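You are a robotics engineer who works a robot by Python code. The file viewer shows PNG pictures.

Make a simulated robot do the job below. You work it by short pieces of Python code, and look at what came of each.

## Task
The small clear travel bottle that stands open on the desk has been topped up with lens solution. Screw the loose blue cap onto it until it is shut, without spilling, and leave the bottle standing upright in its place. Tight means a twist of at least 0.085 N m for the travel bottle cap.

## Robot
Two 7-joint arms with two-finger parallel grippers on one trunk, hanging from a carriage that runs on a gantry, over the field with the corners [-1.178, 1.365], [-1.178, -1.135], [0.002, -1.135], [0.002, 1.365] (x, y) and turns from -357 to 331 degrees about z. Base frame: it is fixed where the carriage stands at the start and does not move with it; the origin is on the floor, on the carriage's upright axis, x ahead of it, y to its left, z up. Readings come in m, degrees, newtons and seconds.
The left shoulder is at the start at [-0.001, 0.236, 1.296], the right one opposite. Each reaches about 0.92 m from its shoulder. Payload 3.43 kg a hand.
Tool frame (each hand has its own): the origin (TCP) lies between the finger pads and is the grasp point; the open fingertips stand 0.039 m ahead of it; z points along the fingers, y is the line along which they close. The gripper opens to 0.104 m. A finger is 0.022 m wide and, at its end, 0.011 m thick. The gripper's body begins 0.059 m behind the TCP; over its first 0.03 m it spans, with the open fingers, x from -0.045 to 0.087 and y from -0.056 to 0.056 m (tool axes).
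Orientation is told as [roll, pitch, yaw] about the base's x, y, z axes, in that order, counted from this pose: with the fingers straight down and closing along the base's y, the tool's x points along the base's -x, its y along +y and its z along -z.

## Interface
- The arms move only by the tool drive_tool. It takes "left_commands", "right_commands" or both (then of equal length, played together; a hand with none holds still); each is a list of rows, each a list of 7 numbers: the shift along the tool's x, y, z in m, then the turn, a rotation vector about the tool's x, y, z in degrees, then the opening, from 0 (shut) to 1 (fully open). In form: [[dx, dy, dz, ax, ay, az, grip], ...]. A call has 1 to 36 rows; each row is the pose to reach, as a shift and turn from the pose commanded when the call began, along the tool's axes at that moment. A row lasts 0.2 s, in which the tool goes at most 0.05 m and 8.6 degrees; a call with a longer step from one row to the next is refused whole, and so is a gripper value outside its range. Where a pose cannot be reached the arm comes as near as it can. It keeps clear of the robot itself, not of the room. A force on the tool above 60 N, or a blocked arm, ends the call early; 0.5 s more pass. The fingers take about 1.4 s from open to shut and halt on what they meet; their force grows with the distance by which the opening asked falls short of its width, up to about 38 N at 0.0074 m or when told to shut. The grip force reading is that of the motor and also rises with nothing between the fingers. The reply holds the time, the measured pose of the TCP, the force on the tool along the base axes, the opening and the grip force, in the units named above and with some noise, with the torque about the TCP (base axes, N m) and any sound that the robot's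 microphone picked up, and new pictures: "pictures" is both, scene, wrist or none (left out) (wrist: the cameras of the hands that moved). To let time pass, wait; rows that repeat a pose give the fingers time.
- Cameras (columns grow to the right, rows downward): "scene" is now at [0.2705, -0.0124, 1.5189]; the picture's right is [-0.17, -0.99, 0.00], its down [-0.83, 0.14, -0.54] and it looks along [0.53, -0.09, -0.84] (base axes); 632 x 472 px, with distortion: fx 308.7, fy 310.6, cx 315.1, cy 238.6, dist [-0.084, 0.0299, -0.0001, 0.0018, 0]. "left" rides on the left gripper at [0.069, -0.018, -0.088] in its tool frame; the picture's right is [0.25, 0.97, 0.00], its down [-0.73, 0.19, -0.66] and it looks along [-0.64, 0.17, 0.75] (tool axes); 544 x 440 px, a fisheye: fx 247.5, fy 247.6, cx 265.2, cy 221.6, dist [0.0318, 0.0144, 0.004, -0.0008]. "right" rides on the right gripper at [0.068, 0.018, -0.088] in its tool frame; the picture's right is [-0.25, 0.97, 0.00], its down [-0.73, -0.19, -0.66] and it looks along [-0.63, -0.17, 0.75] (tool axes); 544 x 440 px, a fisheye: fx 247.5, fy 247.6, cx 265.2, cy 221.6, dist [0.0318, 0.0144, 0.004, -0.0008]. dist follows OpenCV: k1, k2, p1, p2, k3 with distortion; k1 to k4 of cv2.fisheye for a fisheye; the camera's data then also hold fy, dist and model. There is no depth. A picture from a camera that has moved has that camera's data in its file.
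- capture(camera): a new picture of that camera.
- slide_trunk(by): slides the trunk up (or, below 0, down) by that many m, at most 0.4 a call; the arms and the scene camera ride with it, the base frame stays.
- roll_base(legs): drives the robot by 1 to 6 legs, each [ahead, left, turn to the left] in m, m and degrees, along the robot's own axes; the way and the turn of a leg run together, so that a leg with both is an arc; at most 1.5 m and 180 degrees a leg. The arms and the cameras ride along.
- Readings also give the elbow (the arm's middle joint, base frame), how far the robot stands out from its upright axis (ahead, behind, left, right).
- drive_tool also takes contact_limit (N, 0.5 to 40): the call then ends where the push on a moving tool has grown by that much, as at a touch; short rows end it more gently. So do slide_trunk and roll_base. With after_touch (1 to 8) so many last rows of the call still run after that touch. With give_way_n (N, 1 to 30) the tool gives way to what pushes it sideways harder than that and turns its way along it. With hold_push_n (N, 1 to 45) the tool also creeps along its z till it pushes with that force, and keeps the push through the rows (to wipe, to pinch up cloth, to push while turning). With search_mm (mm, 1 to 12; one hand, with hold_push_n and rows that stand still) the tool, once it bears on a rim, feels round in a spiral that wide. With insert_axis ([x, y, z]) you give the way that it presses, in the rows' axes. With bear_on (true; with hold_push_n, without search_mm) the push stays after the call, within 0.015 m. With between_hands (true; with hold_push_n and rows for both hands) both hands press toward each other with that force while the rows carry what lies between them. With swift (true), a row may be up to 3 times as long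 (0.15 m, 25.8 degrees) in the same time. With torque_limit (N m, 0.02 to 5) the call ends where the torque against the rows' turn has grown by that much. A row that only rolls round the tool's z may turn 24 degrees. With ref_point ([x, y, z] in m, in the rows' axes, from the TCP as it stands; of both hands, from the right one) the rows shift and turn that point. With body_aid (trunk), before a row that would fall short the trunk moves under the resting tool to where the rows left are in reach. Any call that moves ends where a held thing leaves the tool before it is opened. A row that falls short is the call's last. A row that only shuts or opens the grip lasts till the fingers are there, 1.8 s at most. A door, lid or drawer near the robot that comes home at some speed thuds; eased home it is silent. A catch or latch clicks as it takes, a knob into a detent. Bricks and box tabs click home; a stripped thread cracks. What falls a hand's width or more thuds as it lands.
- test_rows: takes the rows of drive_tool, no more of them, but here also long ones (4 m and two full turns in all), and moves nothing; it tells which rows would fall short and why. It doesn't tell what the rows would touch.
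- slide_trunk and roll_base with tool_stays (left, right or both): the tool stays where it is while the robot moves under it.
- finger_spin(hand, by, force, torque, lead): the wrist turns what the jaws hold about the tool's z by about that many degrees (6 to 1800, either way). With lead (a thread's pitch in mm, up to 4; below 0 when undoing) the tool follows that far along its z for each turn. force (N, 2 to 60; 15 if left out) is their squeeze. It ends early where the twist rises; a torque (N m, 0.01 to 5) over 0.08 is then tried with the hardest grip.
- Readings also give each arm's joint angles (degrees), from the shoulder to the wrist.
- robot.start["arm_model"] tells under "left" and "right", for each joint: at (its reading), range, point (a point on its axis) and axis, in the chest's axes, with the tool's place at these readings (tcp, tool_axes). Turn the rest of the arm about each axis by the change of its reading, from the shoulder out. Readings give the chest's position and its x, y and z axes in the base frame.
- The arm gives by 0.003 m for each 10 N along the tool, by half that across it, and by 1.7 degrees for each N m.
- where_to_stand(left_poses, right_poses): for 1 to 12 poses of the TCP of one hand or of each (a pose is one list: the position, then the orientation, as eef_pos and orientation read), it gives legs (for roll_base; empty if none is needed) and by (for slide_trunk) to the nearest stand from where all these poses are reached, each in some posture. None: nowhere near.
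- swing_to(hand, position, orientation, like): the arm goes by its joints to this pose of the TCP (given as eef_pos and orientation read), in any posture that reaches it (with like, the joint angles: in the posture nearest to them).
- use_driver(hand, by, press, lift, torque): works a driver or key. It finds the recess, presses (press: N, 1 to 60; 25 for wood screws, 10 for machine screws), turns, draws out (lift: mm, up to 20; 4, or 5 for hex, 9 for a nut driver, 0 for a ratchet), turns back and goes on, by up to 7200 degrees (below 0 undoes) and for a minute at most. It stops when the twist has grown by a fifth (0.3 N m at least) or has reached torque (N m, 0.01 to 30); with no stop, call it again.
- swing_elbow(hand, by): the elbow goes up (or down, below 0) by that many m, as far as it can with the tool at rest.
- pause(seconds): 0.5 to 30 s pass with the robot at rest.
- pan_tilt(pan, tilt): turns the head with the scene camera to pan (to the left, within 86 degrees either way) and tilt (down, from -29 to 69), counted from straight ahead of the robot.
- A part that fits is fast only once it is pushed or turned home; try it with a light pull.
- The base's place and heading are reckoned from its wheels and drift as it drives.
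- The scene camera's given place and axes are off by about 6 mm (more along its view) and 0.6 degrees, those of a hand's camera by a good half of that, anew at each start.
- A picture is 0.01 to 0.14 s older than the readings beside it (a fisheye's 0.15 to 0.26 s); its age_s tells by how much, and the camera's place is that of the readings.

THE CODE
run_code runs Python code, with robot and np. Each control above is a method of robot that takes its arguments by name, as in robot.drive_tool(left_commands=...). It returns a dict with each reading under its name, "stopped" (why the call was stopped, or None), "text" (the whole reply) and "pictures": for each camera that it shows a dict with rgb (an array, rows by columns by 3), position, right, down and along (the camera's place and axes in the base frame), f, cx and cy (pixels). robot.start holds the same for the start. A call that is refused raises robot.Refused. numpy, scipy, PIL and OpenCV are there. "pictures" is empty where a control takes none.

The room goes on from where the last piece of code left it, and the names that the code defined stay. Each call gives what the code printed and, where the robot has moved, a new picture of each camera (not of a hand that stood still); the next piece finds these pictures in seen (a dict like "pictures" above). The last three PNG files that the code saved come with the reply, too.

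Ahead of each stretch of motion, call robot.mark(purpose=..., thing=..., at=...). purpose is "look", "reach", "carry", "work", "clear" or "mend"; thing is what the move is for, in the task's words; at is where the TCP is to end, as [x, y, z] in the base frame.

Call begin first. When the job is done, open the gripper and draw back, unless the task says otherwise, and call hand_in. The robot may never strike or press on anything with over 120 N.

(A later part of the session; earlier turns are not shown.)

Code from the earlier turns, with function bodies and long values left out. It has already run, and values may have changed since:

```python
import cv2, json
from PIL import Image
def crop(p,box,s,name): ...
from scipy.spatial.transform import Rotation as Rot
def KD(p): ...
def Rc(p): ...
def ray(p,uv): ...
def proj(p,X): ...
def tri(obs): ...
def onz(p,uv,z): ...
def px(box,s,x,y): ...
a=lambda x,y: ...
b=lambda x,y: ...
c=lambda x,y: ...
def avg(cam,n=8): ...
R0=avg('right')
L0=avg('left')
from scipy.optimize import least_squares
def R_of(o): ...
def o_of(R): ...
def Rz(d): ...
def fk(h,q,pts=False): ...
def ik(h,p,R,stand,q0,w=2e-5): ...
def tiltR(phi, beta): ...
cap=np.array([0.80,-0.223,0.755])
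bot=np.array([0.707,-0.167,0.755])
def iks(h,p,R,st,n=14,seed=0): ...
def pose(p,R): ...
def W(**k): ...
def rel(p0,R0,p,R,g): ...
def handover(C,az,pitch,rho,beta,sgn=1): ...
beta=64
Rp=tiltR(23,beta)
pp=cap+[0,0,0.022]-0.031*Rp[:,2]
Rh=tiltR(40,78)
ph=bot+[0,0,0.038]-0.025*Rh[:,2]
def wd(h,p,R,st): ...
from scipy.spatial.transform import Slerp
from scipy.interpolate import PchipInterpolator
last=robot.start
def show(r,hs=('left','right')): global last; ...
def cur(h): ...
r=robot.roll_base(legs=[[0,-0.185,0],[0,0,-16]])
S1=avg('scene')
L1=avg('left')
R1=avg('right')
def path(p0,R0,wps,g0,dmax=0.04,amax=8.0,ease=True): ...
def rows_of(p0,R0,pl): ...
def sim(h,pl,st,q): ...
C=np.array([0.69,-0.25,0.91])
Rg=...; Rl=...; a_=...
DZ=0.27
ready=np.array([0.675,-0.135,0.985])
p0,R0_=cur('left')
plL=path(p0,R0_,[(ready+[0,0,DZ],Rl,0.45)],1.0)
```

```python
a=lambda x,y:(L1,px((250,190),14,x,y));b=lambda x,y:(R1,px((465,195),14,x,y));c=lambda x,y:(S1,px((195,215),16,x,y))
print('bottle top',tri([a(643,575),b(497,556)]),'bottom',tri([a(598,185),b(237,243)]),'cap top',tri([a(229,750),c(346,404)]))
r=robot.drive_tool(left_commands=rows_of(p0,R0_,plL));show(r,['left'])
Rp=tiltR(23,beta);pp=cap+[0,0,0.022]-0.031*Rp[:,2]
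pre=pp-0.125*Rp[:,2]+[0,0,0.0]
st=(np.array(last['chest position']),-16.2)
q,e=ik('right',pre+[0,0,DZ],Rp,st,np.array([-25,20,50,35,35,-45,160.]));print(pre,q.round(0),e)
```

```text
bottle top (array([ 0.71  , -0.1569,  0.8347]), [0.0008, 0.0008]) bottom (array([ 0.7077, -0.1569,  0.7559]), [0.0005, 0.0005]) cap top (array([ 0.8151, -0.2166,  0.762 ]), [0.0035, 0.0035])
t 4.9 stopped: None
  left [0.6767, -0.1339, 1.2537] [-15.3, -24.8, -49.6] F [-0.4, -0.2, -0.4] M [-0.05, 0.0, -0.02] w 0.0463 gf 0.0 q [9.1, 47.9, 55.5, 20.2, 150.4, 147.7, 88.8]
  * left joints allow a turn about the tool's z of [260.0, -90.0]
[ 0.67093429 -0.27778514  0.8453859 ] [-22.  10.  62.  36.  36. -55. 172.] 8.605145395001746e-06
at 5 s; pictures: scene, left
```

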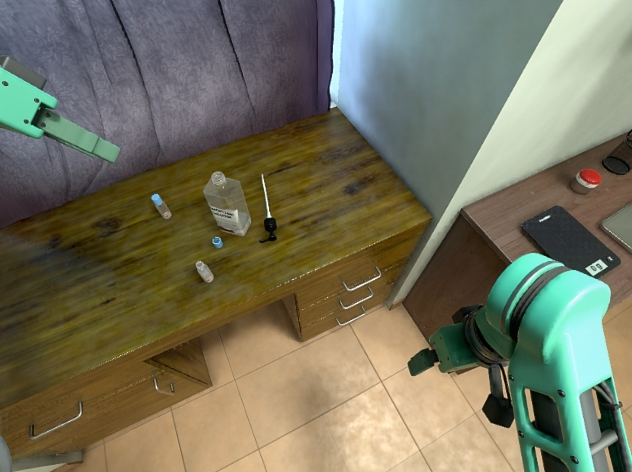

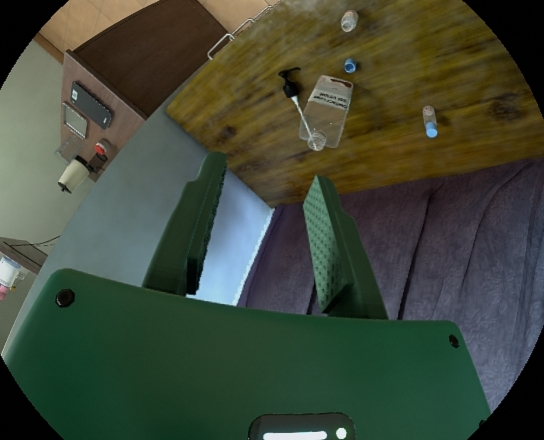

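```python
L2=avg('left');S2=avg('scene')
crop(L2,(325,0,375,80),12,'a.png');crop(S2,(185,228,235,290),14,'b.png')
cap=np.array([0.803,-0.215,0.755])
for phi,be in [(23,64),(26,64),(23,70),(27,70),(30,70),(25,67)]:
    R=tiltR(phi,be);p=cap+[0,0,0.022]-0.031*R[:,2]
    q1,e=ik('right',p-0.125*R[:,2]+[0,0,DZ+0.01],R,st,np.array([-25,20,50,35,35,-45,160.]))
    q2,e=ik('right',p+[0,0,DZ],R,st,q1);print(phi,be,q1.round(0),q2.round(0),round(e,4))
```

```text
23 64 [-23.  11.  67.  29.  35. -54. 172.] [-25.  56.  17.  16.  35. -33. 158.] 0.0
26 64 [-21.  14.  58.  37.  41. -58. 169.] [-24.  59.  12.  19.  42. -35. 152.] 0.0
23 70 [-22.   7.  57.  43.  37. -48. 168.] [-25.  51.  16.  22.  41. -28. 150.] 0.0
27 70 [-20.  10.  55.  42.  46. -51. 160.] [-24.  55.  12.  22.  52. -31. 140.] 0.0
30 70 [-18.  13.  53.  41.  52. -54. 156.] [-23.  58.   8.  21.  59. -33. 133.] 0.0
25 67 [-21.  11.  58.  40.  40. -54. 167.] [-25.  55.  14.  20.  43. -32. 150.] 0.0
at 5 s; pictures: a.png, b.png
```

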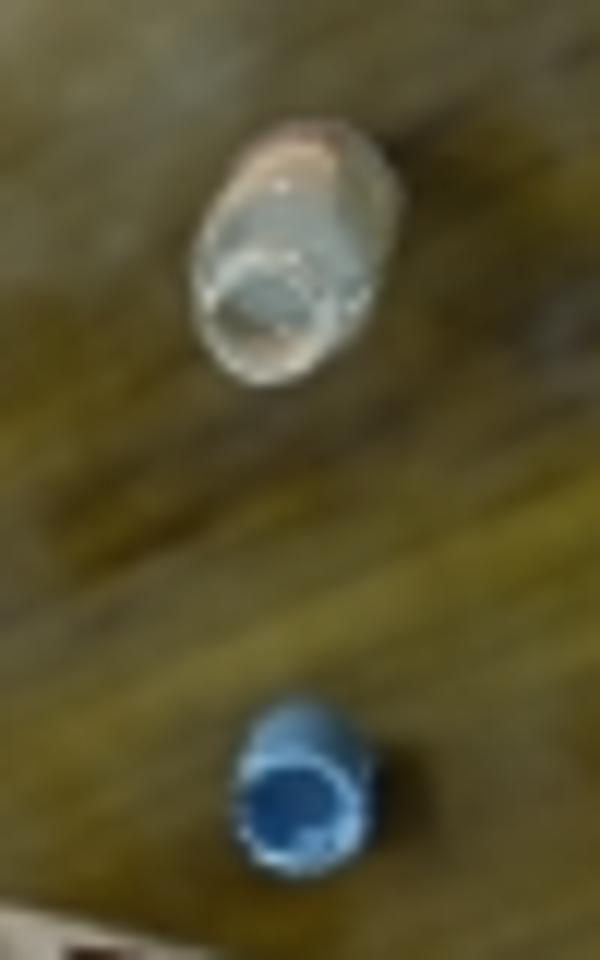

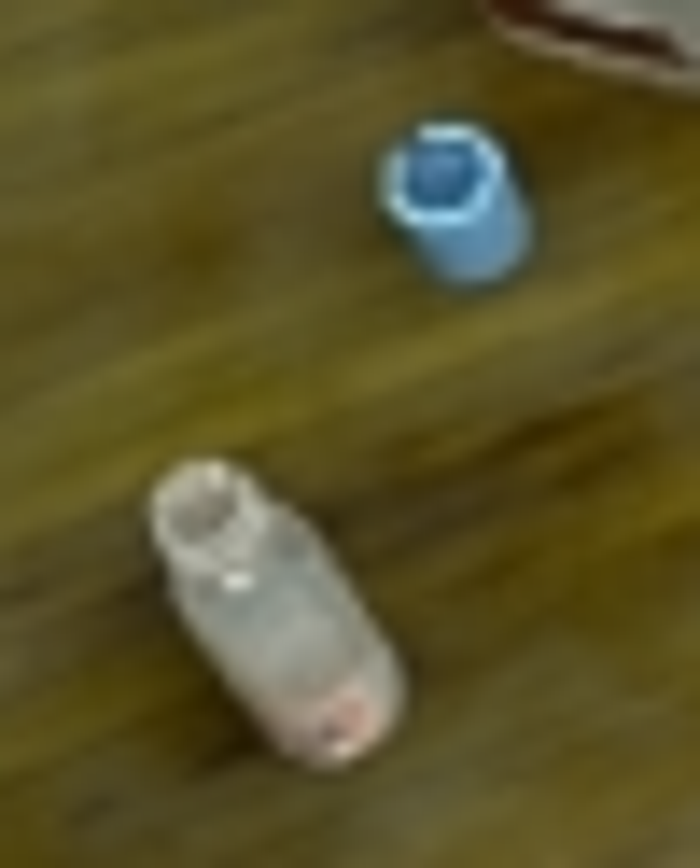

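```python
d=lambda x,y:(L2,px((325,0),12,x,y));e_=lambda x,y:(S2,px((185,228),14,x,y))
print('bottle top',tri([a(643,575),b(497,556),d(265,325)]),'cap top',tri([a(229,750),d(297,815)]),tri([a(229,750),d(297,815),e_(442,174)]))
Rpre=tiltR(28,70)
pre=np.array([0.803,-0.215,0.777])-0.156*Rpre[:,2]+[0,0,0.015]
q,e=ik('right',pre+[0,0,DZ],Rpre,st,np.array([-25,20,50,35,35,-45,160.]));print(pre,q.round(0),e)
r=robot.swing_to(hand='right',position=[float(x) for x in pre+[0,0,DZ]],orientation=[float(x) for x in o_of(Rpre)],like=[float(x) for x in q]);show(r)
```

```text
bottle top (array([ 0.7047, -0.1603,  0.8394]), [0.0026, 0.0021, 0.0027]) cap top (array([ 0.7942, -0.2145,  0.7854]), [0.0019, 0.0019]) (array([ 0.7977, -0.2173,  0.7816]), [0.0045, 0.0012, 0.0045])
[ 0.6735669  -0.2838208   0.84535514] [-19.  11.  55.  42.  48. -52. 159.] 3.719647271408991e-06
t 10.2 stopped: None
  left [0.6767, -0.134, 1.2538] [-15.2, -24.9, -49.7] F [-0.6, 0.2, 0.0] M [0.02, 0.01, -0.01] w 0.0463 gf 0.1 q [9.1, 48.6, 57.1, 17.5, 151.1, 146.7, 89.5]
  right [0.6738, -0.2846, 1.1138] [-0.3, 70.3, -152.4] F [-0.2, 0.1, -0.8] M [-0.04, -0.03, -0.02] w 0.1041 gf 0.1 q [-19.4, 7.9, 69.7, 25.9, 49.5, -48.1, 154.4]
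at 10 s; pictures: scene, right
```

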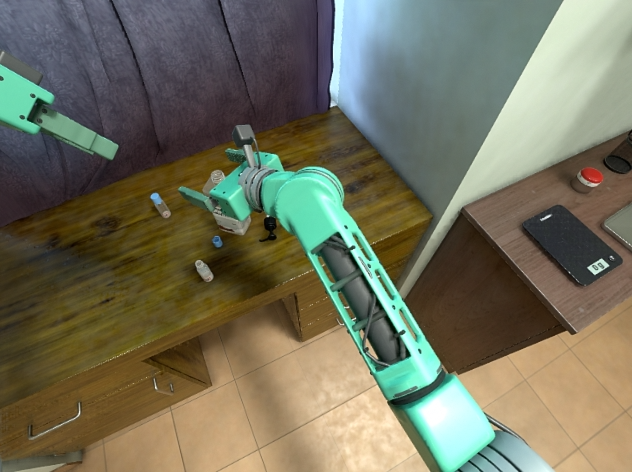

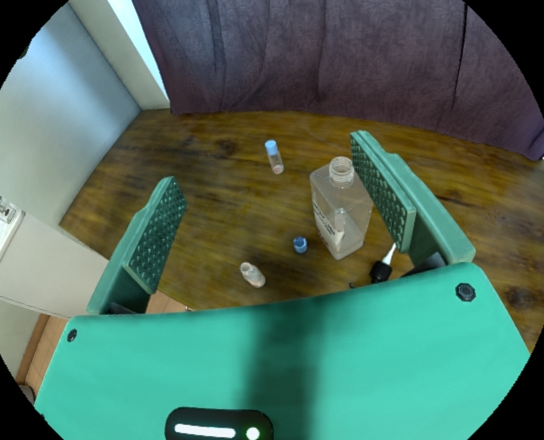

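```python
R2=avg('right')
crop(R2,(230,225,320,300),11,'a.png')
r=robot.slide_trunk(by=-DZ);show(r);print(r['chest position'],r['left_elbow'],r['right_elbow'])
R3=avg('right');L3=avg('left');S3=avg('scene')
print(proj(R3,[[0.80,-0.215,0.78],[0.707,-0.159,0.835]]),proj(L3,[[0.80,-0.215,0.78],[0.707,-0.159,0.835]]),proj(S3,[[0.80,-0.215,0.78],[0.707,-0.159,0.835]]))
```

```text
t 14.4 stopped: None
  left [0.6757, -0.1343, 0.9829] [-15.2, -24.9, -49.7] F [0.4, 0.7, -0.3] M [0.0, 0.0, -0.01] w 0.0463 gf 0.2 q [9.1, 48.1, 56.9, 18.3, 151.0, 147.0, 89.3]
  right [0.6729, -0.2835, 0.8457] [-0.3, 70.3, -152.4] F [0.1, 0.4, 1.0] M [-0.02, 0.01, -0.04] w 0.1041 gf 0.0 q [-19.4, 8.0, 68.6, 27.0, 49.5, -48.1, 154.4]
[-0.0, -0.182, 1.027] [0.3319, 0.0129, 0.9991] [0.1199, -0.4024, 0.8664]
[[267.60555281 125.34144044]
 [146.44026001 150.84153916]] [[330.27747859 149.02961076]
 [321.0154902  104.18886917]] [[179.79874811 173.10712263]
 [149.36424352 195.34902725]]
at 14 s; pictures: scene, right, left, a.png
```

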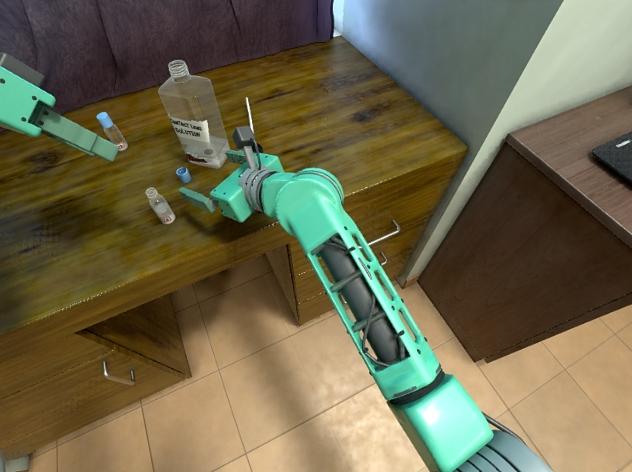

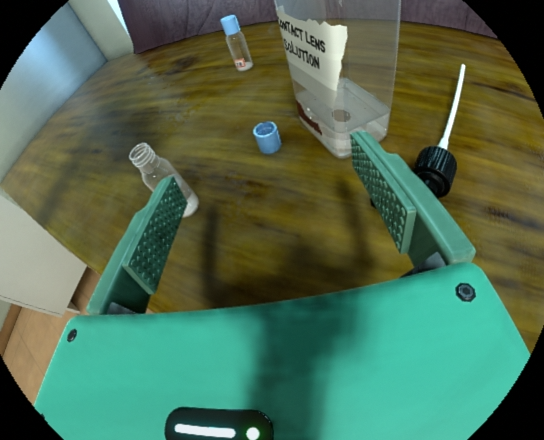

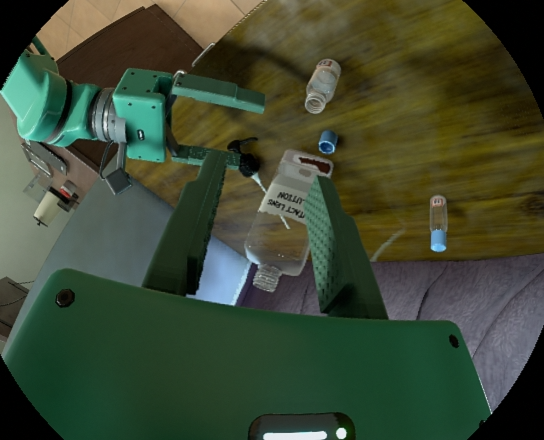

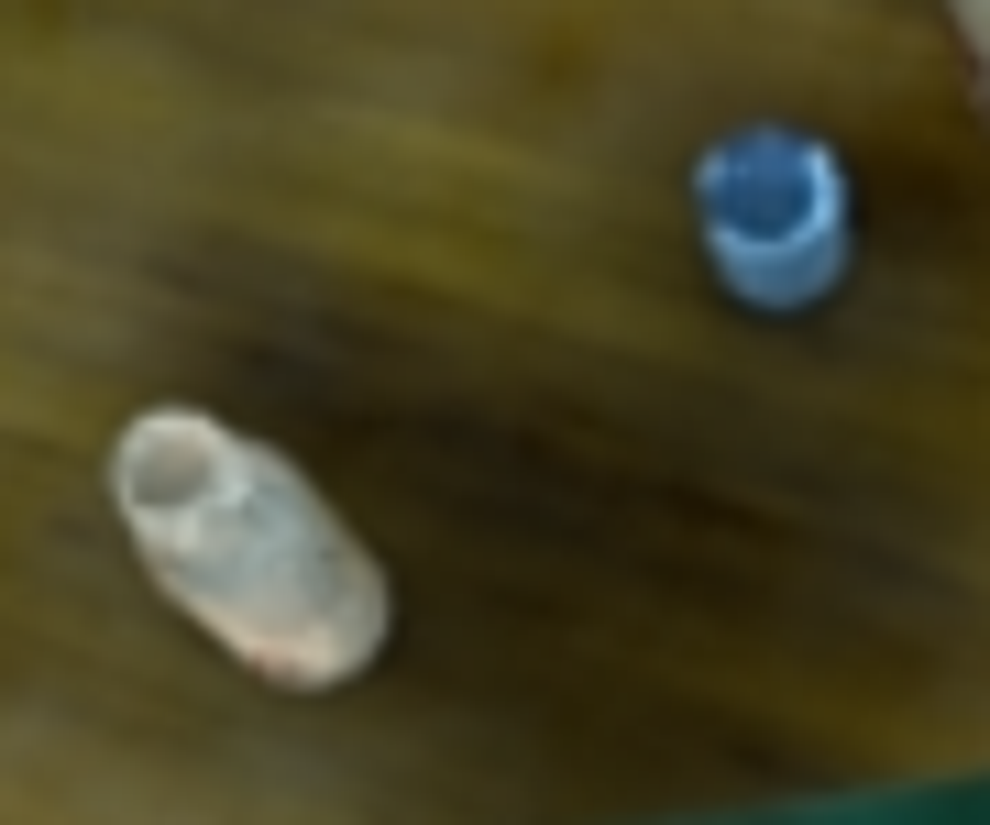

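```python
crop(R3,(245,113,290,160),20,'a.png');crop(R3,(122,135,208,225),11,'b.png');crop(L3,(295,52,350,160),10,'c.png')
```

```text
at 14 s; pictures: a.png, b.png, c.png
```

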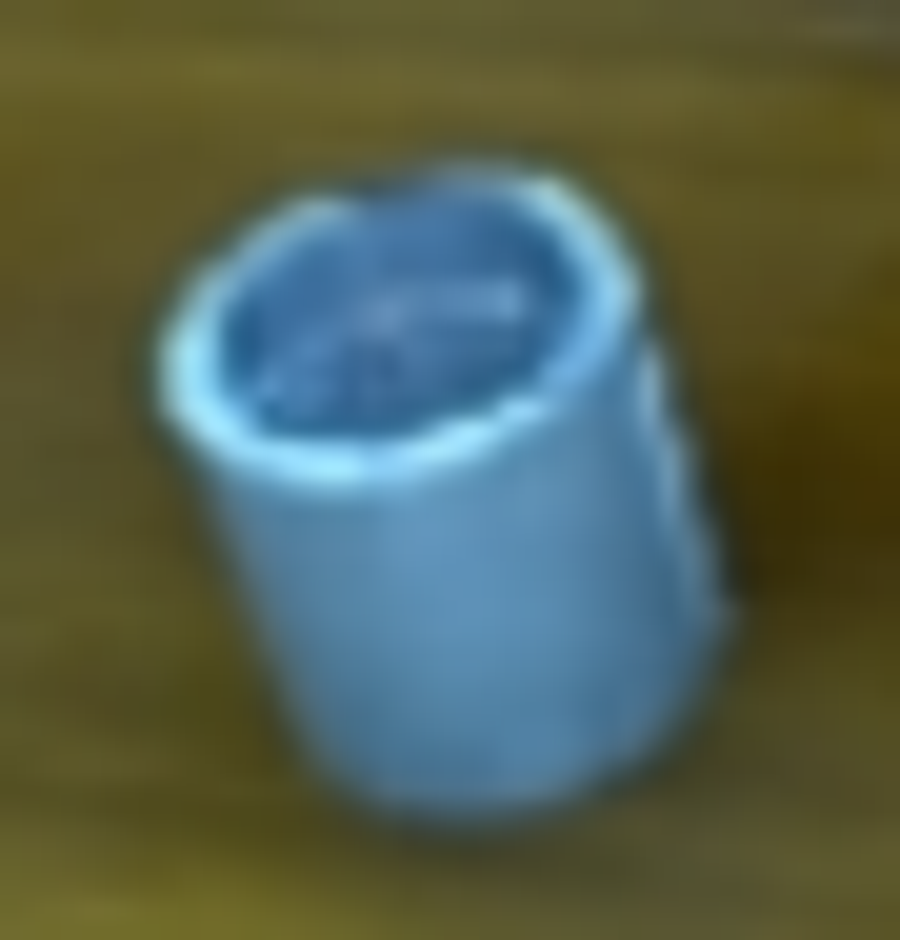

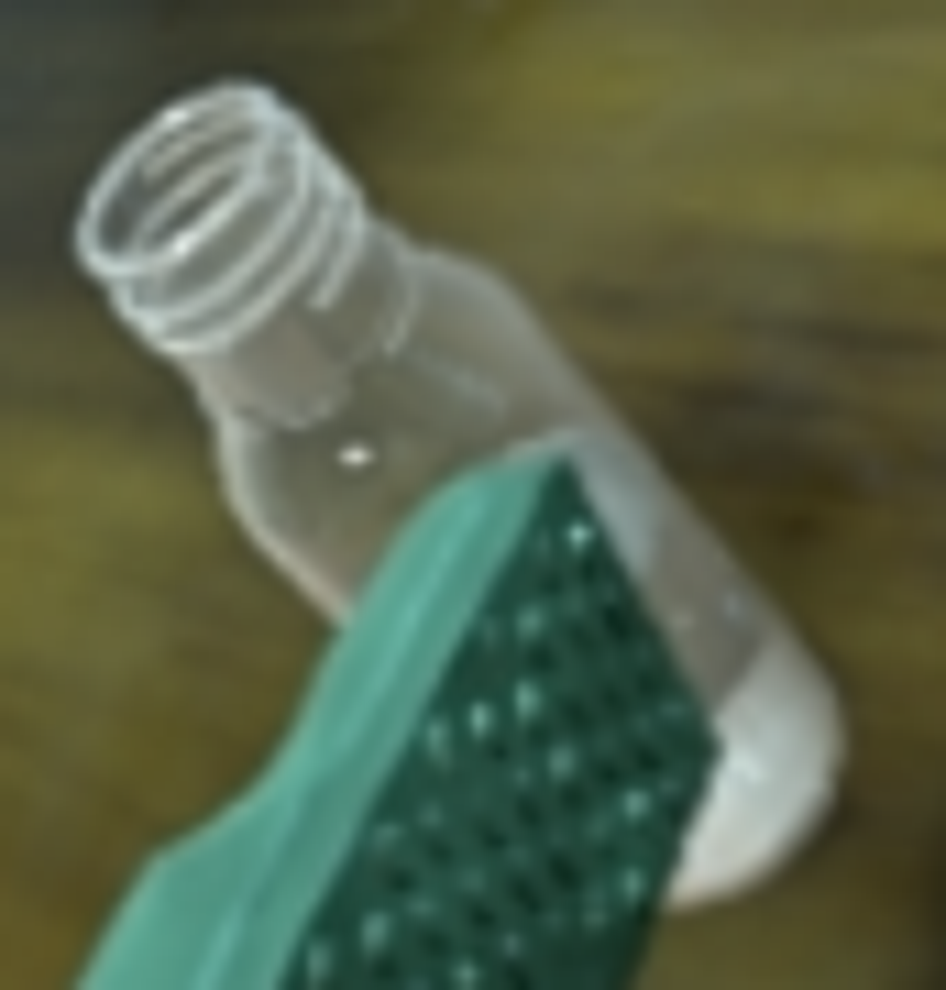

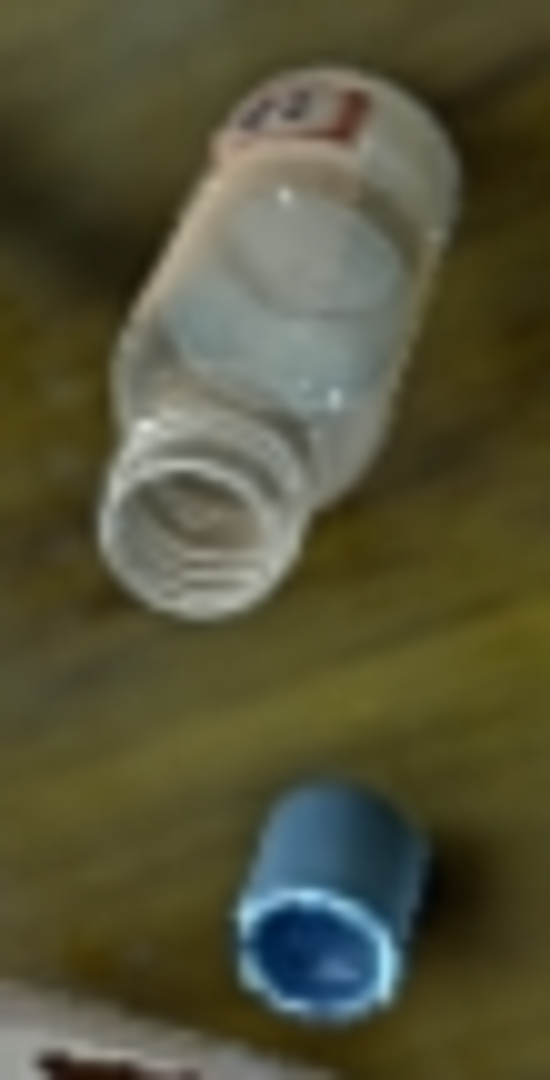

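```python
def tcp_from_cam(p,h):
    """TCP pose that the readings imply for this picture (nominal mount taken from the start)."""
    p0=np.array(robot.start[h+'_eef_pos']);R0=R_of(robot.start[h+'_orientation']);c=robot.start['pictures'][h]
    Rm=R0.T@Rc(c);tm=R0.T@(c['position']-p0)
    R=Rc(p)@Rm.T;return p['position']-R@tm,R
for h,p in (('right',R3),('left',L3)):
    pt,Rt=cur(h);print(h,Rt.T@(p['position']-pt),(Rt.T@Rc(p)).T.round(4))
def overlay(p,box,s,name,curves=(),pts=()):
    im=np.array(Image.fromarray(p['rgb']).crop(box).resize(((box[2]-box[0])*s,(box[3]-box[1])*s),Image.BICUBIC))
    for X,col in curves:
        uv=(proj(p,X)-box[:2]+.5)*s-.5;cv2.polylines(im,[np.round(uv*16).astype(np.int32)],False,col,1,cv2.LINE_AA,4)
    Image.fromarray(im).save(name)
def pad(pt,Rt,w,sg): return np.array([pt+Rt@[x,sg*w/2,z] for x,z in [(.011,0.0),(.011,.02),(.011,.039),(-.011,.039),(-.011,.02),(-.011,0.0)]])
pt,Rt=cur('right');overlay(R3,(335,120,425,265),7,'a.png',[(pad(pt,Rt,0.104,s),(255,0,0)) for s in (1,-1)])
overlay(R3,(115,165,205,305),7,'b.png',[(pad(pt,Rt,0.104,s),(255,0,0)) for s in (1,-1)])
pt,Rt=cur('left');overlay(L3,(185,140,350,260),7,'c.png',[(pad(pt,Rt,0.0463,s),(255,0,0)) for s in (1,-1)])
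```

```text
right [ 0.06875694  0.01820593 -0.0872154 ] [[-0.2536  0.9673  0.001 ]
 [-0.7292 -0.1904 -0.6573]
 [-0.6357 -0.1673  0.7536]]
left [ 0.06831582 -0.01809656 -0.08929353] [[ 0.254   0.9672 -0.001 ]
 [-0.7296  0.191  -0.6566]
 [-0.6349  0.1674  0.7542]]
at 14 s; pictures: a.png, b.png, c.png
```

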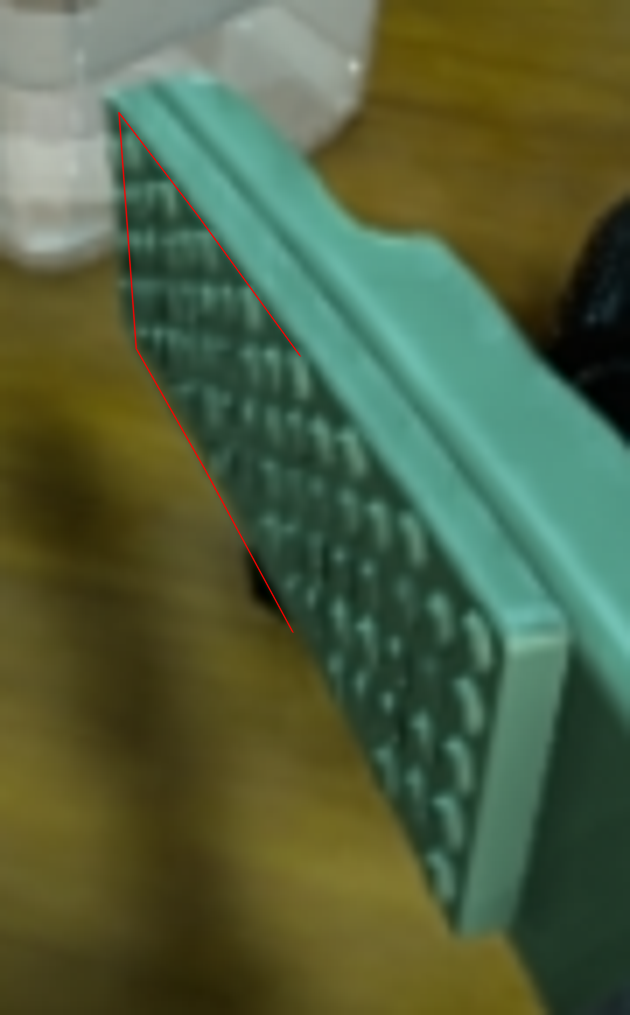

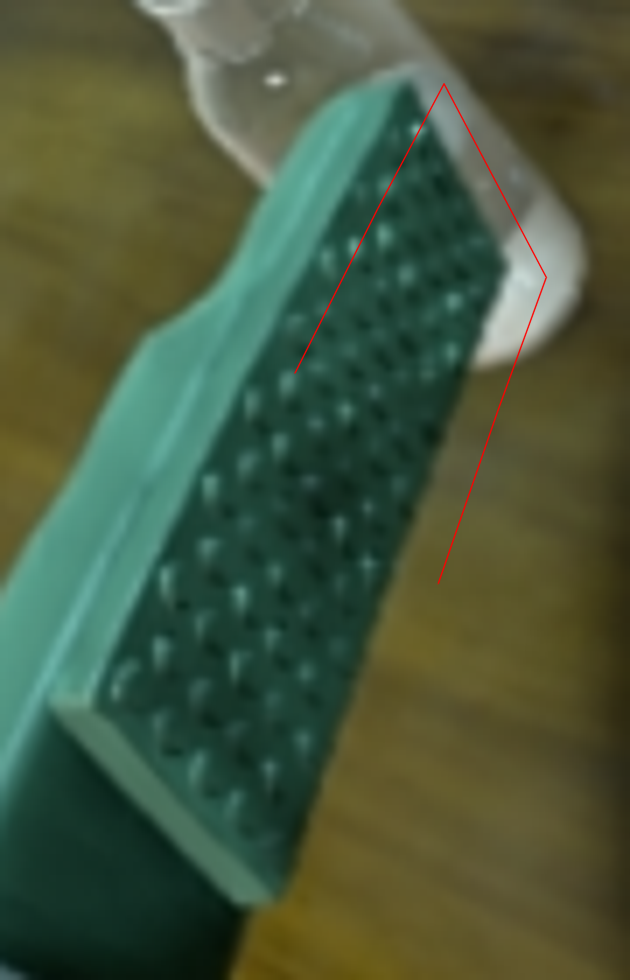

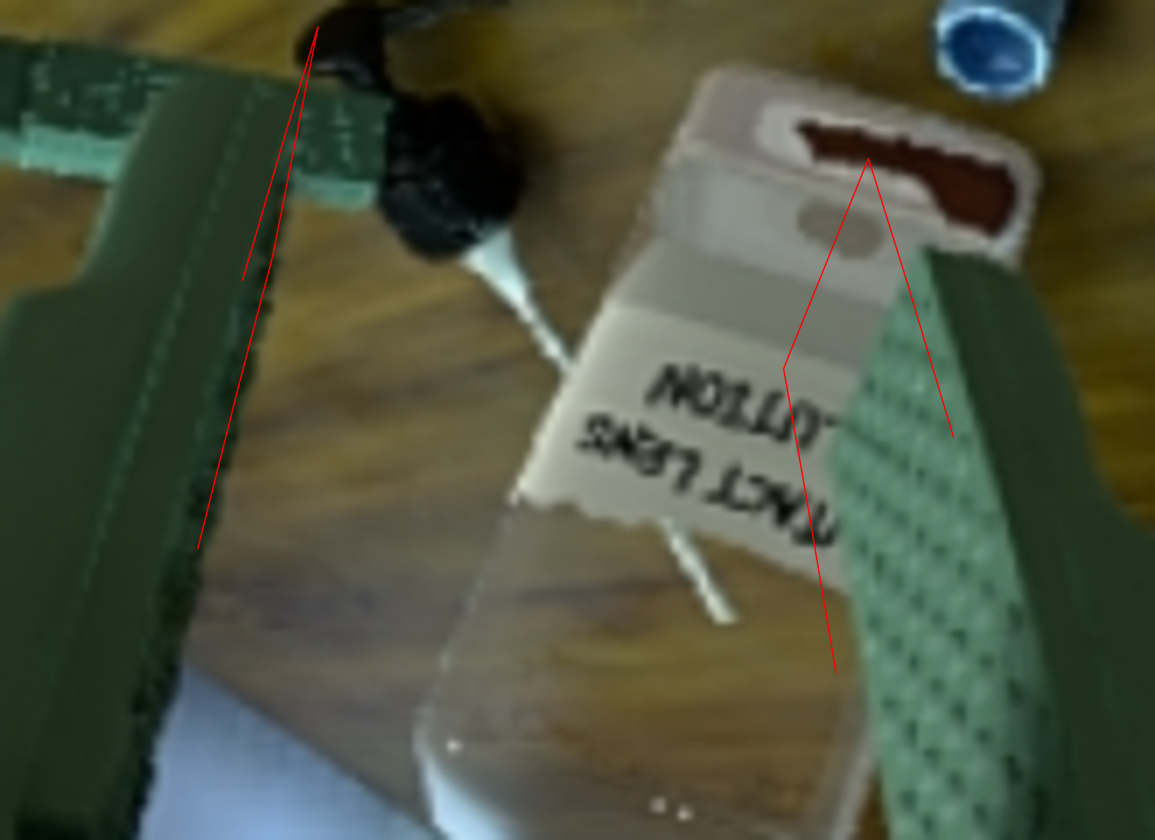

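```python
crop(L1,(105,125,195,270),7,'a.png');crop(L1,(335,170,425,310),7,'b.png');crop(L3,(160,65,275,175),9,'c.png')
def darkblob(p,uv,r=14):
    g=p['rgb'].astype(float)[:,:,1];u,v=uv;w=g[v-r:v+r+1,u-r:u+r+1]
    bg=np.median(np.r_[w[0],w[-1],w[:,0],w[:,-1]]);m=(w<0.6*bg+0.4*w.min()).astype(np.uint8)
    cs,_=cv2.findContours(m,cv2.RETR_EXTERNAL,cv2.CHAIN_APPROX_NONE);c=min([c for c in cs if len(c)>15],key=lambda c:np.linalg.norm(c[:,0].mean(0)-r))
    M=cv2.moments(cv2.convexHull(c));return (round(u-r+M['m10']/M['m00'],2),round(v-r+M['m01']/M['m00'],2),M['m00'])
print(darkblob(L1,(65,298)),darkblob(L1,(454,341),9),darkblob(R3,(73,335),9),darkblob(R3,(465,291)))
```

```text
(64.7, 297.81, 267.5) (453.32, 341.06, 73.0) (71.59, 335.02, 77.0) (465.05, 291.93, 279.0)
at 14 s; pictures: a.png, b.png, c.png
```

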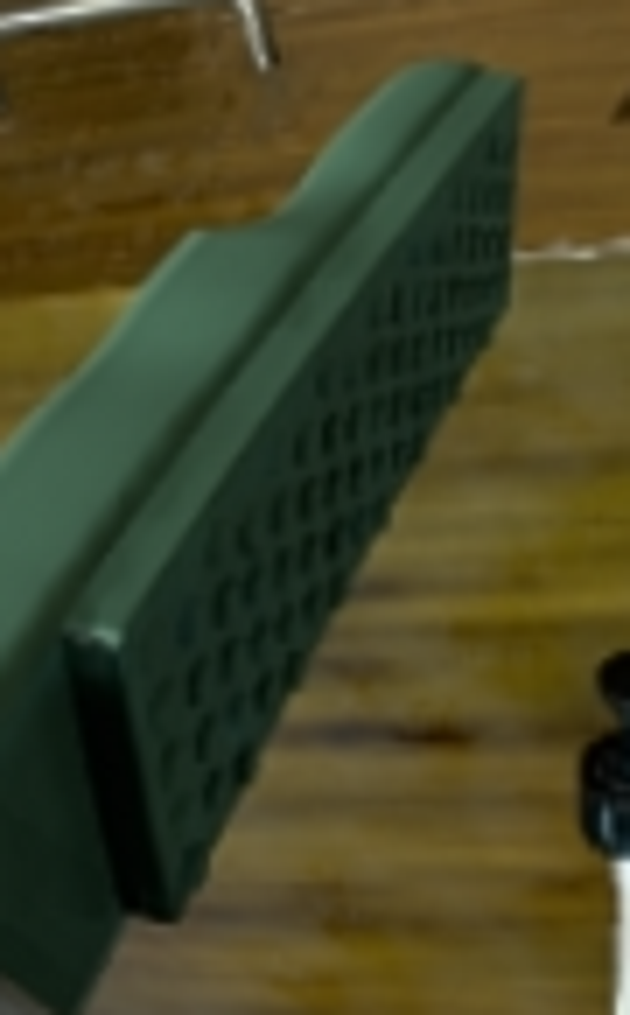

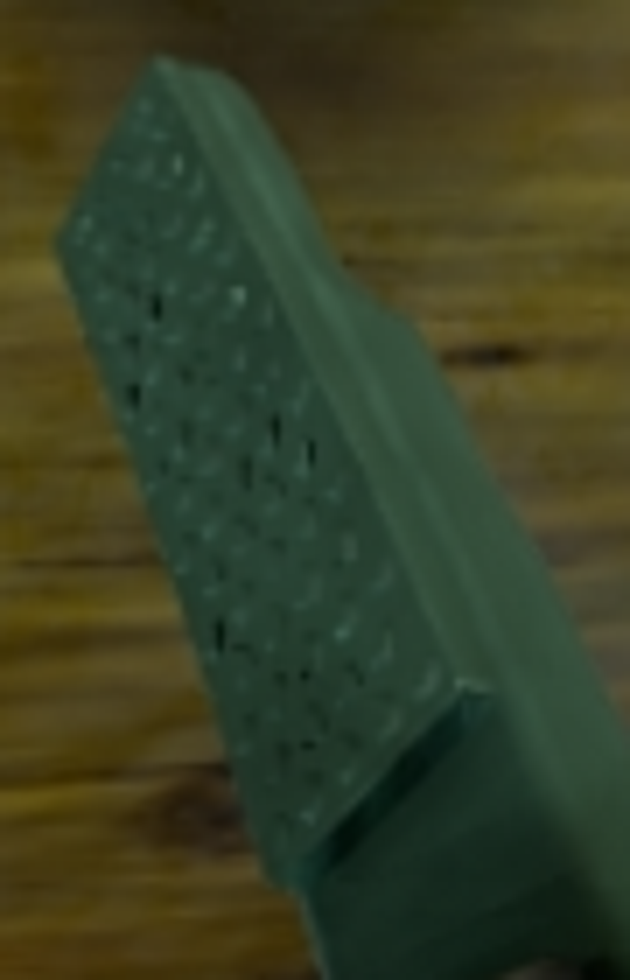

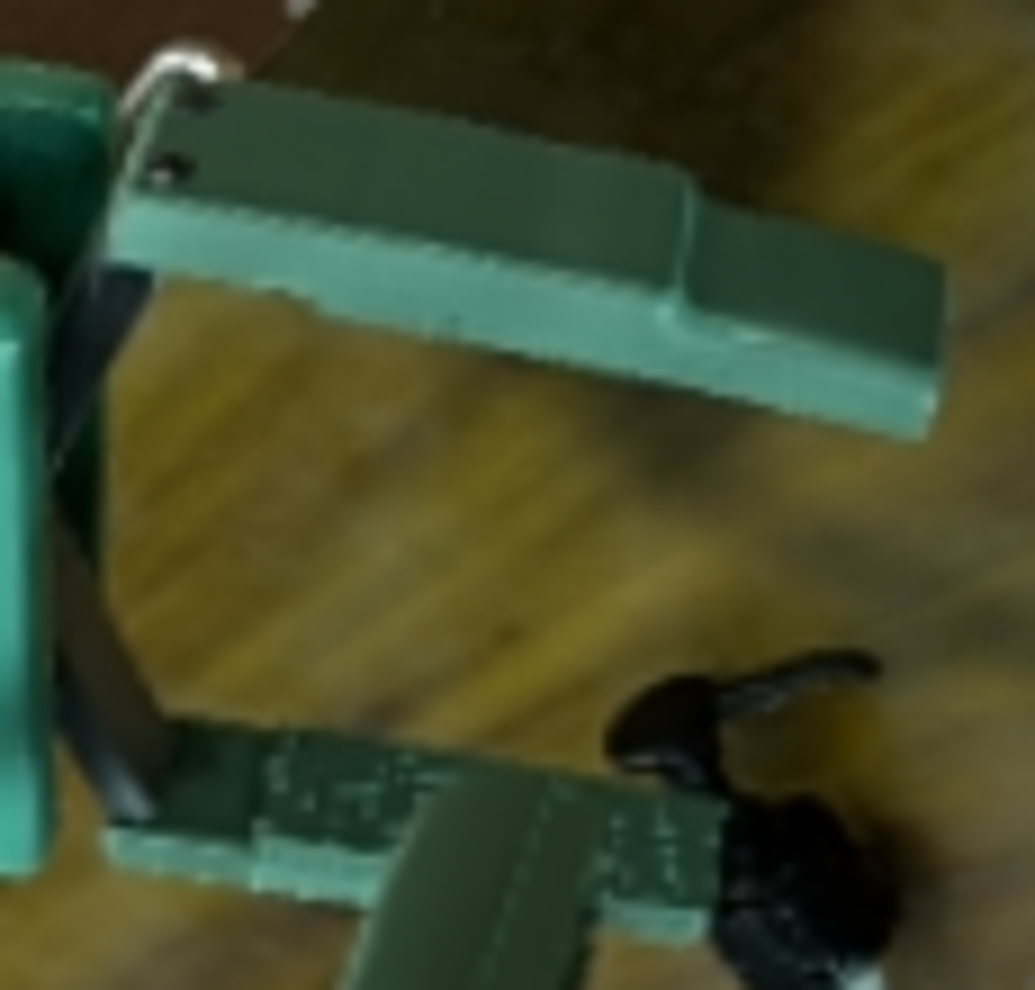

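```python
crop(L3,(295,165,365,325),6,'a.png');crop(S3,(140,158,235,230),10,'b.png')
ims=[]
for p,uv in [(L1,(194,289)),(L2,(313,141)),(L3,(288,227)),(R3,(463,66)),(S2,(262,175)),(S3,(247,98)),(L1,(314,307)),(L2,(432,132)),(L3,(438,245)),(R2,(271,144)),(R3,(229,19)),(S3,(103,116))]:
    ims.append(np.array(Image.fromarray(p['rgb']).crop((uv[0]-15,uv[1]-15,uv[0]+15,uv[1]+15)).resize((300,300),Image.BICUBIC)))
Image.fromarray(np.vstack([np.hstack(ims[i:i+3]) for i in (0,3,6,9)])).save('c.png')
```

```text
at 14 s; pictures: a.png, b.png, c.png
```

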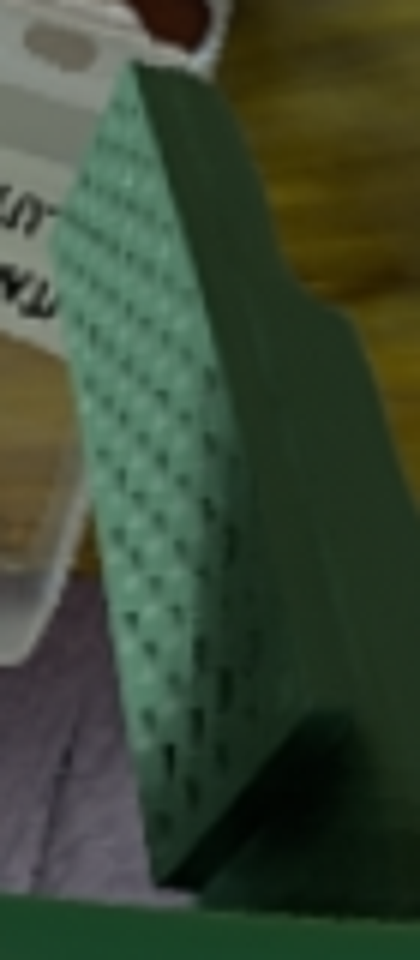

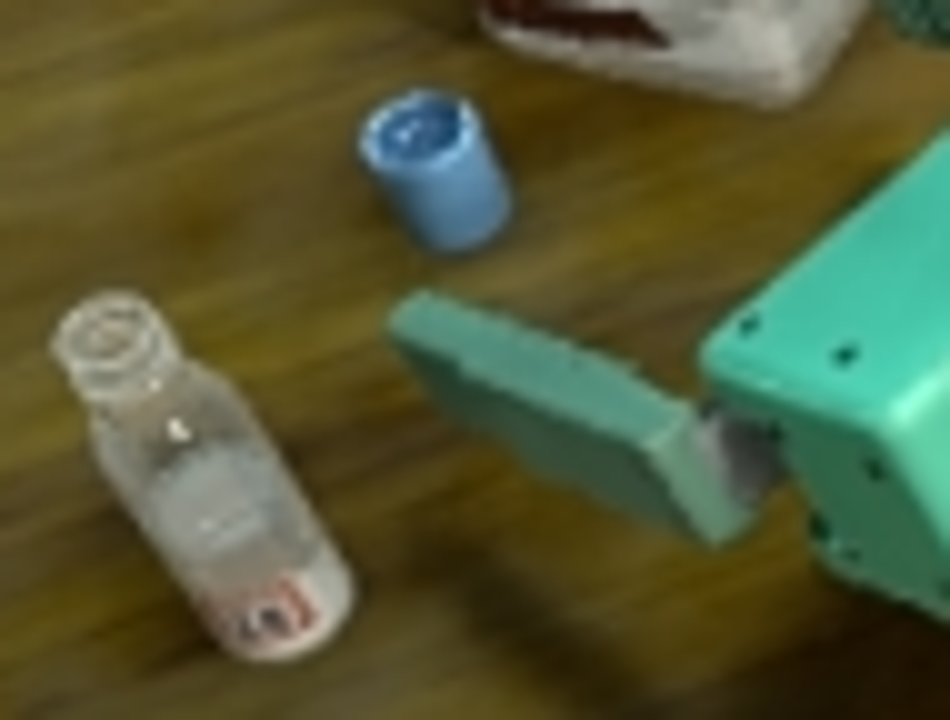

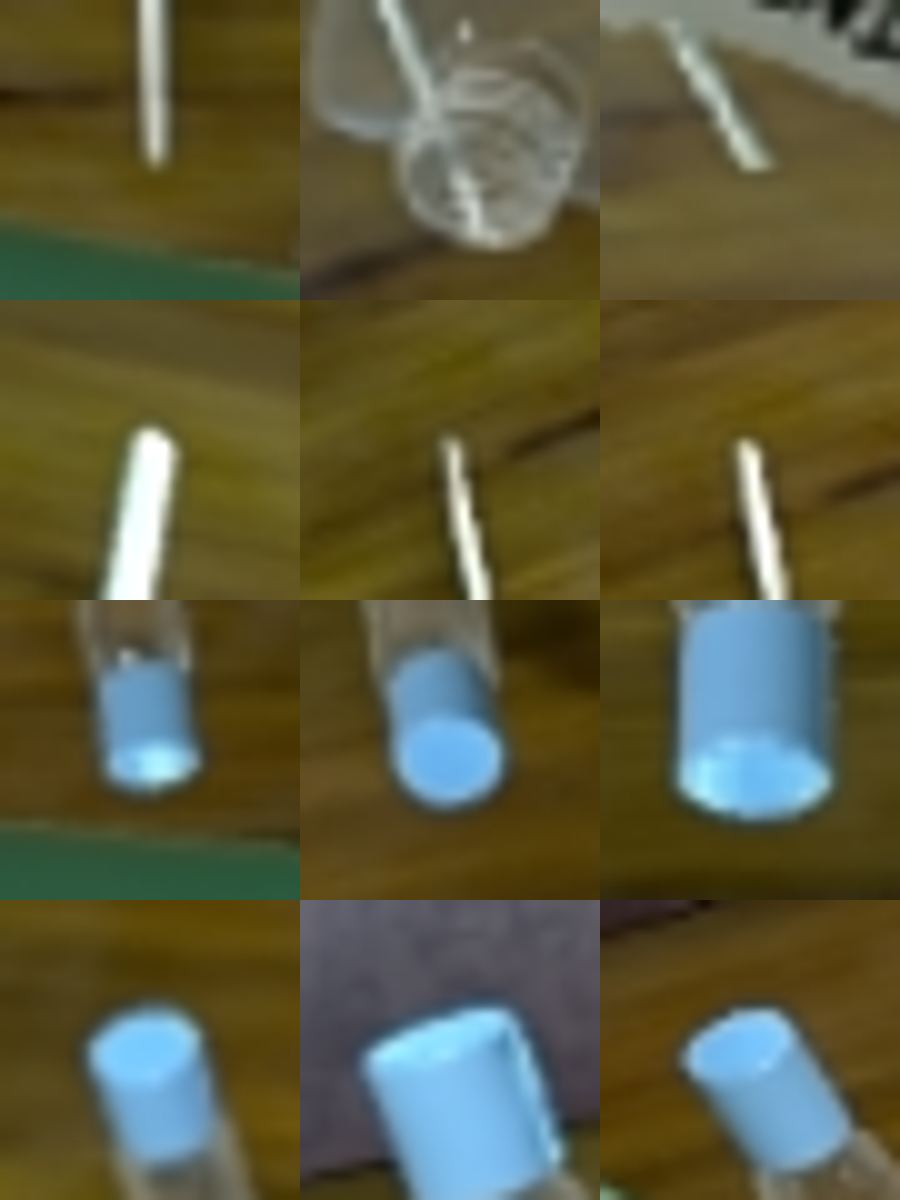

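```python
rs=[robot.capture(camera='right') for _ in range(6)]
print([k for k in rs[0]]);
for r_ in rs[:4]: print(r_.get('right_eef_pos'),r_['pictures']['right']['position'],r_['pictures']['right']['along'])
```

```text
['stopped', 'text', 'taken', 'pictures']
None [ 0.6294 -0.3273  0.9398] [ 0.3588  0.3808 -0.8522]
None [ 0.6294 -0.3273  0.9398] [ 0.3588  0.3808 -0.8522]
None [ 0.6294 -0.3273  0.9398] [ 0.3588  0.3808 -0.8522]
None [ 0.6294 -0.3273  0.9398] [ 0.3588  0.3808 -0.8522]
at 14 s; pictures: none, as the robot has not moved
```

```python
samples={'left':[(L0,[0.4628,0.1112,1.0691],[0.1,0.1,0]),(L1,[0.4757,-0.2062,1.0707],[0.2,-0.1,-16.2]),(L2,[0.6767,-0.1339,1.2537],[-15.3,-24.8,-49.6]),(L3,[0.6757,-0.1343,0.9829],[-15.2,-24.9,-49.7])],
'right':[(R0,[0.3296,-0.2326,1.0343],[0,0,0]),(R1,[0.2498,-0.4984,1.0355],[0,-0.2,-16.3]),(R2,[0.6738,-0.2846,1.1138],[-0.3,70.3,-152.4]),(R3,[0.6729,-0.2835,0.8457],[-0.3,70.3,-152.4])]}
for h in samples:
    for p,t,o in samples[h]: print(h,(R_of(o).T@(p['position']-t)).round(4),(R_of(o).T@Rc(p))[:,2].round(4))
```

```text
left [ 0.0674 -0.0186 -0.0875] [-0.6384  0.1646  0.752 ]
left [ 0.0687 -0.0168 -0.0882] [-0.6352  0.1632  0.7548]
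left [ 0.0687 -0.0193 -0.0867] [-0.6344  0.1665  0.7549]
left [ 0.0683 -0.0181 -0.0893] [-0.6349  0.1674  0.7542]
right [ 0.07    0.0189 -0.0885] [-0.6362 -0.1676  0.7531]
right [ 0.0689  0.0178 -0.0873] [-0.6347 -0.1658  0.7547]
right [ 0.07    0.0164 -0.0886] [-0.6365 -0.1656  0.7533]
right [ 0.0688  0.0182 -0.0872] [-0.6357 -0.1673  0.7536]
at 14 s; pictures: none, as the robot has not moved
```

```python
TM={'left':np.array([0.0686,-0.018,-0.088]),'right':np.array([0.0688,0.018,-0.088])}
RM={h:Rot.from_matrix([R_of(o).T@Rc(p) for p,t,o in samples[h]]).mean().as_matrix() for h in samples}
def tcp_of(p,h):
    R=Rc(p)@RM[h].T;R=Rot.from_matrix(R).as_matrix();return p['position']-R@TM[h],R
def corr(p,d):
    q=dict(p);R=Rot.from_matrix(Rc(p)).as_matrix();q['position']=p['position']+R@d[:3];R=R@Rot.from_rotvec(d[3:6]).as_matrix()
    q['right'],q['down'],q['along']=R.T;return q
VIEW=dict(L1=(L1,'left'),L2=(L2,'left'),L3=(L3,'left'),R1=(R1,'right'),R2=(R2,'right'),R3=(R3,'right'),S2=(S2,'scene'),S3=(S3,'scene'))
t10=lambda uv,x,y:px((uv[0]-15,uv[1]-15),10,x%300,y%300)
OBS=[('cap','L1',px((250,190),14,229,750)),('cap','L2',px((325,0),12,298,815)),('cap','L3',px((295,52),10,318,955)),('cap','R2',px((230,225),11,768,189)),('cap','R3',px((245,113),20,400,328)),('cap','S2',px((185,228),14,442,174)),('cap','S3',px((140,158),10,420,134)),
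('neck','L1',px((250,190),14,643,578)),('neck','L2',px((325,0),12,266,328)),('neck','L3',px((295,52),10,194,538)),('neck','R2',px((230,225),11,173,467)),('neck','R3',px((122,135),11,182,180)),('neck','S2',px((185,228),14,203,507)),('neck','S3',px((140,158),10,106,332)),('neck','R1',px((465,195),14,499,560)),
('tube','L1',t10((194,289),157,165)),('tube','L3',t10((288,227),757,167)),('tube','R3',t10((463,66),155,433)),('tube','S2',t10((262,175),450,437)),('tube','S3',t10((247,98),747,440)),
('oth','L1',t10((314,307),152,765)),('oth','L2',t10((432,132),450,762)),('oth','L3',t10((438,245),755,778)),('oth','R2',t10((271,144),146,1047)),('oth','R3',t10((229,19),440,1040)),('oth','S3',t10((103,116),738,1043))]
# pad corners: view, owner view, width, side, xsign, tip?, pixel
PAD=[('R3','R3',.104,1,1,1,px((335,120),7,107,95)),('R3','R3',.104,1,-1,1,px((335,120),7,121,335)),('R3','R3',.104,1,1,0,px((335,120),7,507,643)),('R3','R3',.104,1,-1,0,px((335,120),7,455,935)),
('R3','R3',.104,-1,1,1,px((115,165),7,408,78)),('R3','R3',.104,-1,-1,1,px((115,165),7,507,260)),('R3','R3',.104,-1,1,0,px((115,165),7,93,705)),('R3','R3',.104,-1,-1,0,px((115,165),7,280,897)),
('L1','L1',.104,-1,1,1,px((105,125),7,523,78)),('L1','L1',.104,-1,-1,1,px((105,125),7,508,305)),('L1','L1',.104,-1,1,0,px((105,125),7,120,640)),('L1','L1',.104,-1,-1,0,px((105,125),7,178,922)),
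('L1','L1',.104,1,1,1,px((335,170),7,157,55)),('L1','L1',.104,1,-1,1,px((335,170),7,53,242)),('L1','L1',.104,1,1,0,px((335,170),7,457,684)),('L1','L1',.104,1,-1,0,px((335,170),7,268,884)),
('L3','L3',.0463,1,1,1,px((295,165),6,133,62)),('L3','L3',.0463,1,-1,1,px((295,165),6,48,245)),('L3','L3',.0463,1,1,0,px((295,165),6,318,708)),('L3','L3',.0463,1,-1,0,px((295,165),6,157,885)),('L3','L3',.0463,-1,1,1,px((185,140),7,297,98)),
('L3','R3',.104,-1,1,1,px((160,65),9,926,440)),('L3','R3',.104,1,1,1,px((160,65),9,712,907)),('L3','R3',.104,1,-1,1,px((160,65),9,727,800)),('L3','R3',.104,1,1,0,px((160,65),9,260,838)),('S3','R3',.104,-1,1,1,px((140,158),10,425,290))]
SCR=[('L1',-1,(64.7,297.81)),('L1',1,(453.32,341.06)),('R3',-1,(71.59,335.02)),('R3',1,(465.05,291.93))]
def fit(verbose=True):
    names=sorted({o[0] for o in OBS});X0={n:tri([(VIEW[v][0],uv) for m,v,uv in OBS if m==n])[0] for n in names}
    x0=np.r_[np.zeros(18),[0.011,-0.03,0.0,0.0,0.0],[0.03,0.045,-0.06],np.concatenate([X0[n] for n in names])]
    def res(x,sp=False):
        cal=dict(left=x[:6],right=x[6:12],scene=x[12:18]);hw,zb,dz,dw,dt=x[18:23];sc=x[23:26];X=dict(zip(names,x[26:].reshape(-1,3)))
        V={k:corr(p,cal[h]) for k,(p,h) in VIEW.items()};o=[]
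        for n,v,uv in OBS:o.append((proj(V[v],X[n])[0]-uv)/0.6)
        for v,ow,w,sg,xs,tip,uv in PAD:
            pt,Rt=tcp_of(*VIEW[ow]);z=(0.039+dt if tip else zb)+dz*(1-((w-0.03)/0.074)**2)
            o.append((proj(V[v],pt+Rt@[xs*hw,sg*(w+dw)/2,z])[0]-uv)/(0.6 if v==ow else 1.2))
        for v,sg,uv in SCR:
            pt,Rt=tcp_of(*VIEW[v]);o.append((proj(V[v],pt+Rt@(sc*[1,sg,1]))[0]-uv)/0.7)
        if sp:return o,cal,X
        pr=np.r_[x[:12]/np.tile([.003]*3+[.006]*3,2),x[12:18]/([.006]*3+[.01]*3),(hw-.011)/.0005,dw/.001,dt/.001,(sc[2]+.06)/.02]
        return np.r_[np.concatenate(o),pr]
    s=least_squares(res,x0,loss='soft_l1',x_scale=0.001);o,cal,X=res(s.x,True)
    if verbose:
        print('cal',{k:np.r_[v[:3]*1000,np.degrees(v[3:])].round(2).tolist() for k,v in cal.items()});print('pad',s.x[18:26].round(4));print({k:v.round(4).tolist() for k,v in X.items()})
        print([(l[:2],np.round(r,1).tolist()) for l,r in zip(OBS+PAD+SCR,o) if np.abs(r).max()>1.5])
    return cal,X,s.x
CAL,X,xs=fit()
```

```text
cal {'left': [0.09, 0.26, 0.36, 0.26, -0.6, -0.08], 'right': [2.26, 2.24, 1.16, 0.58, -0.04, 0.15], 'scene': [-1.97, 2.02, 6.95, -0.35, -0.05, 0.12]}
pad [ 0.0106 -0.0308 -0.0115  0.0022 -0.0003  0.0237  0.0472 -0.0696]
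{'cap': [0.7903, -0.2191, 0.7838], 'neck': [0.7007, -0.164, 0.842], 'oth': [0.9643, -0.1036, 0.8495], 'tube': [0.9664, -0.4231, 0.79]}
[(('neck', 'L2'), [0.3, -1.7]), (('neck', 'R2'), [-0.3, -1.6]), (('neck', 'R1'), [-0.3, 2.2]), (('tube', 'L3'), [0.0, 2.1]), (('R3', 'R3'), [1.1, -2.3]), (('R3', 'R3'), [0.8, 1.7]), (('R3', 'R3'), [-0.7, -2.3]), (('L3', 'L3'), [-1.9, -0.3])]
at 14 s; pictures: none, as the robot has not moved
```

```python
def circ(c,r,R=np.eye(3),n=48):
    t=np.linspace(0,2*np.pi,n);return np.array(c)+r*(np.outer(np.cos(t),R[:,0])+np.outer(np.sin(t),R[:,1]))
cR=lambda p:corr(p,CAL['right']);cL=lambda p:corr(p,CAL['left']);cS=lambda p:corr(p,CAL['scene'])
ct=X['cap'];nt=X['neck'];zd=0.760
red=(255,0,0);yel=(255,255,0)
cv=[(circ(ct,0.011),red),(circ([ct[0],ct[1],zd],0.011),yel),(circ(nt,0.008),red),(circ([nt[0],nt[1],zd+0.001],0.0135),yel),(circ([nt[0],nt[1],nt[2]-0.025],0.0135),(0,255,255))]
overlay(cR(R3),(245,113,290,160),20,'a.png',cv);overlay(cR(R3),(122,135,208,225),11,'b.png',cv);overlay(cL(L3),(295,52,350,160),10,'c.png',cv)
```

```text
at 14 s; pictures: a.png, b.png, c.png
```

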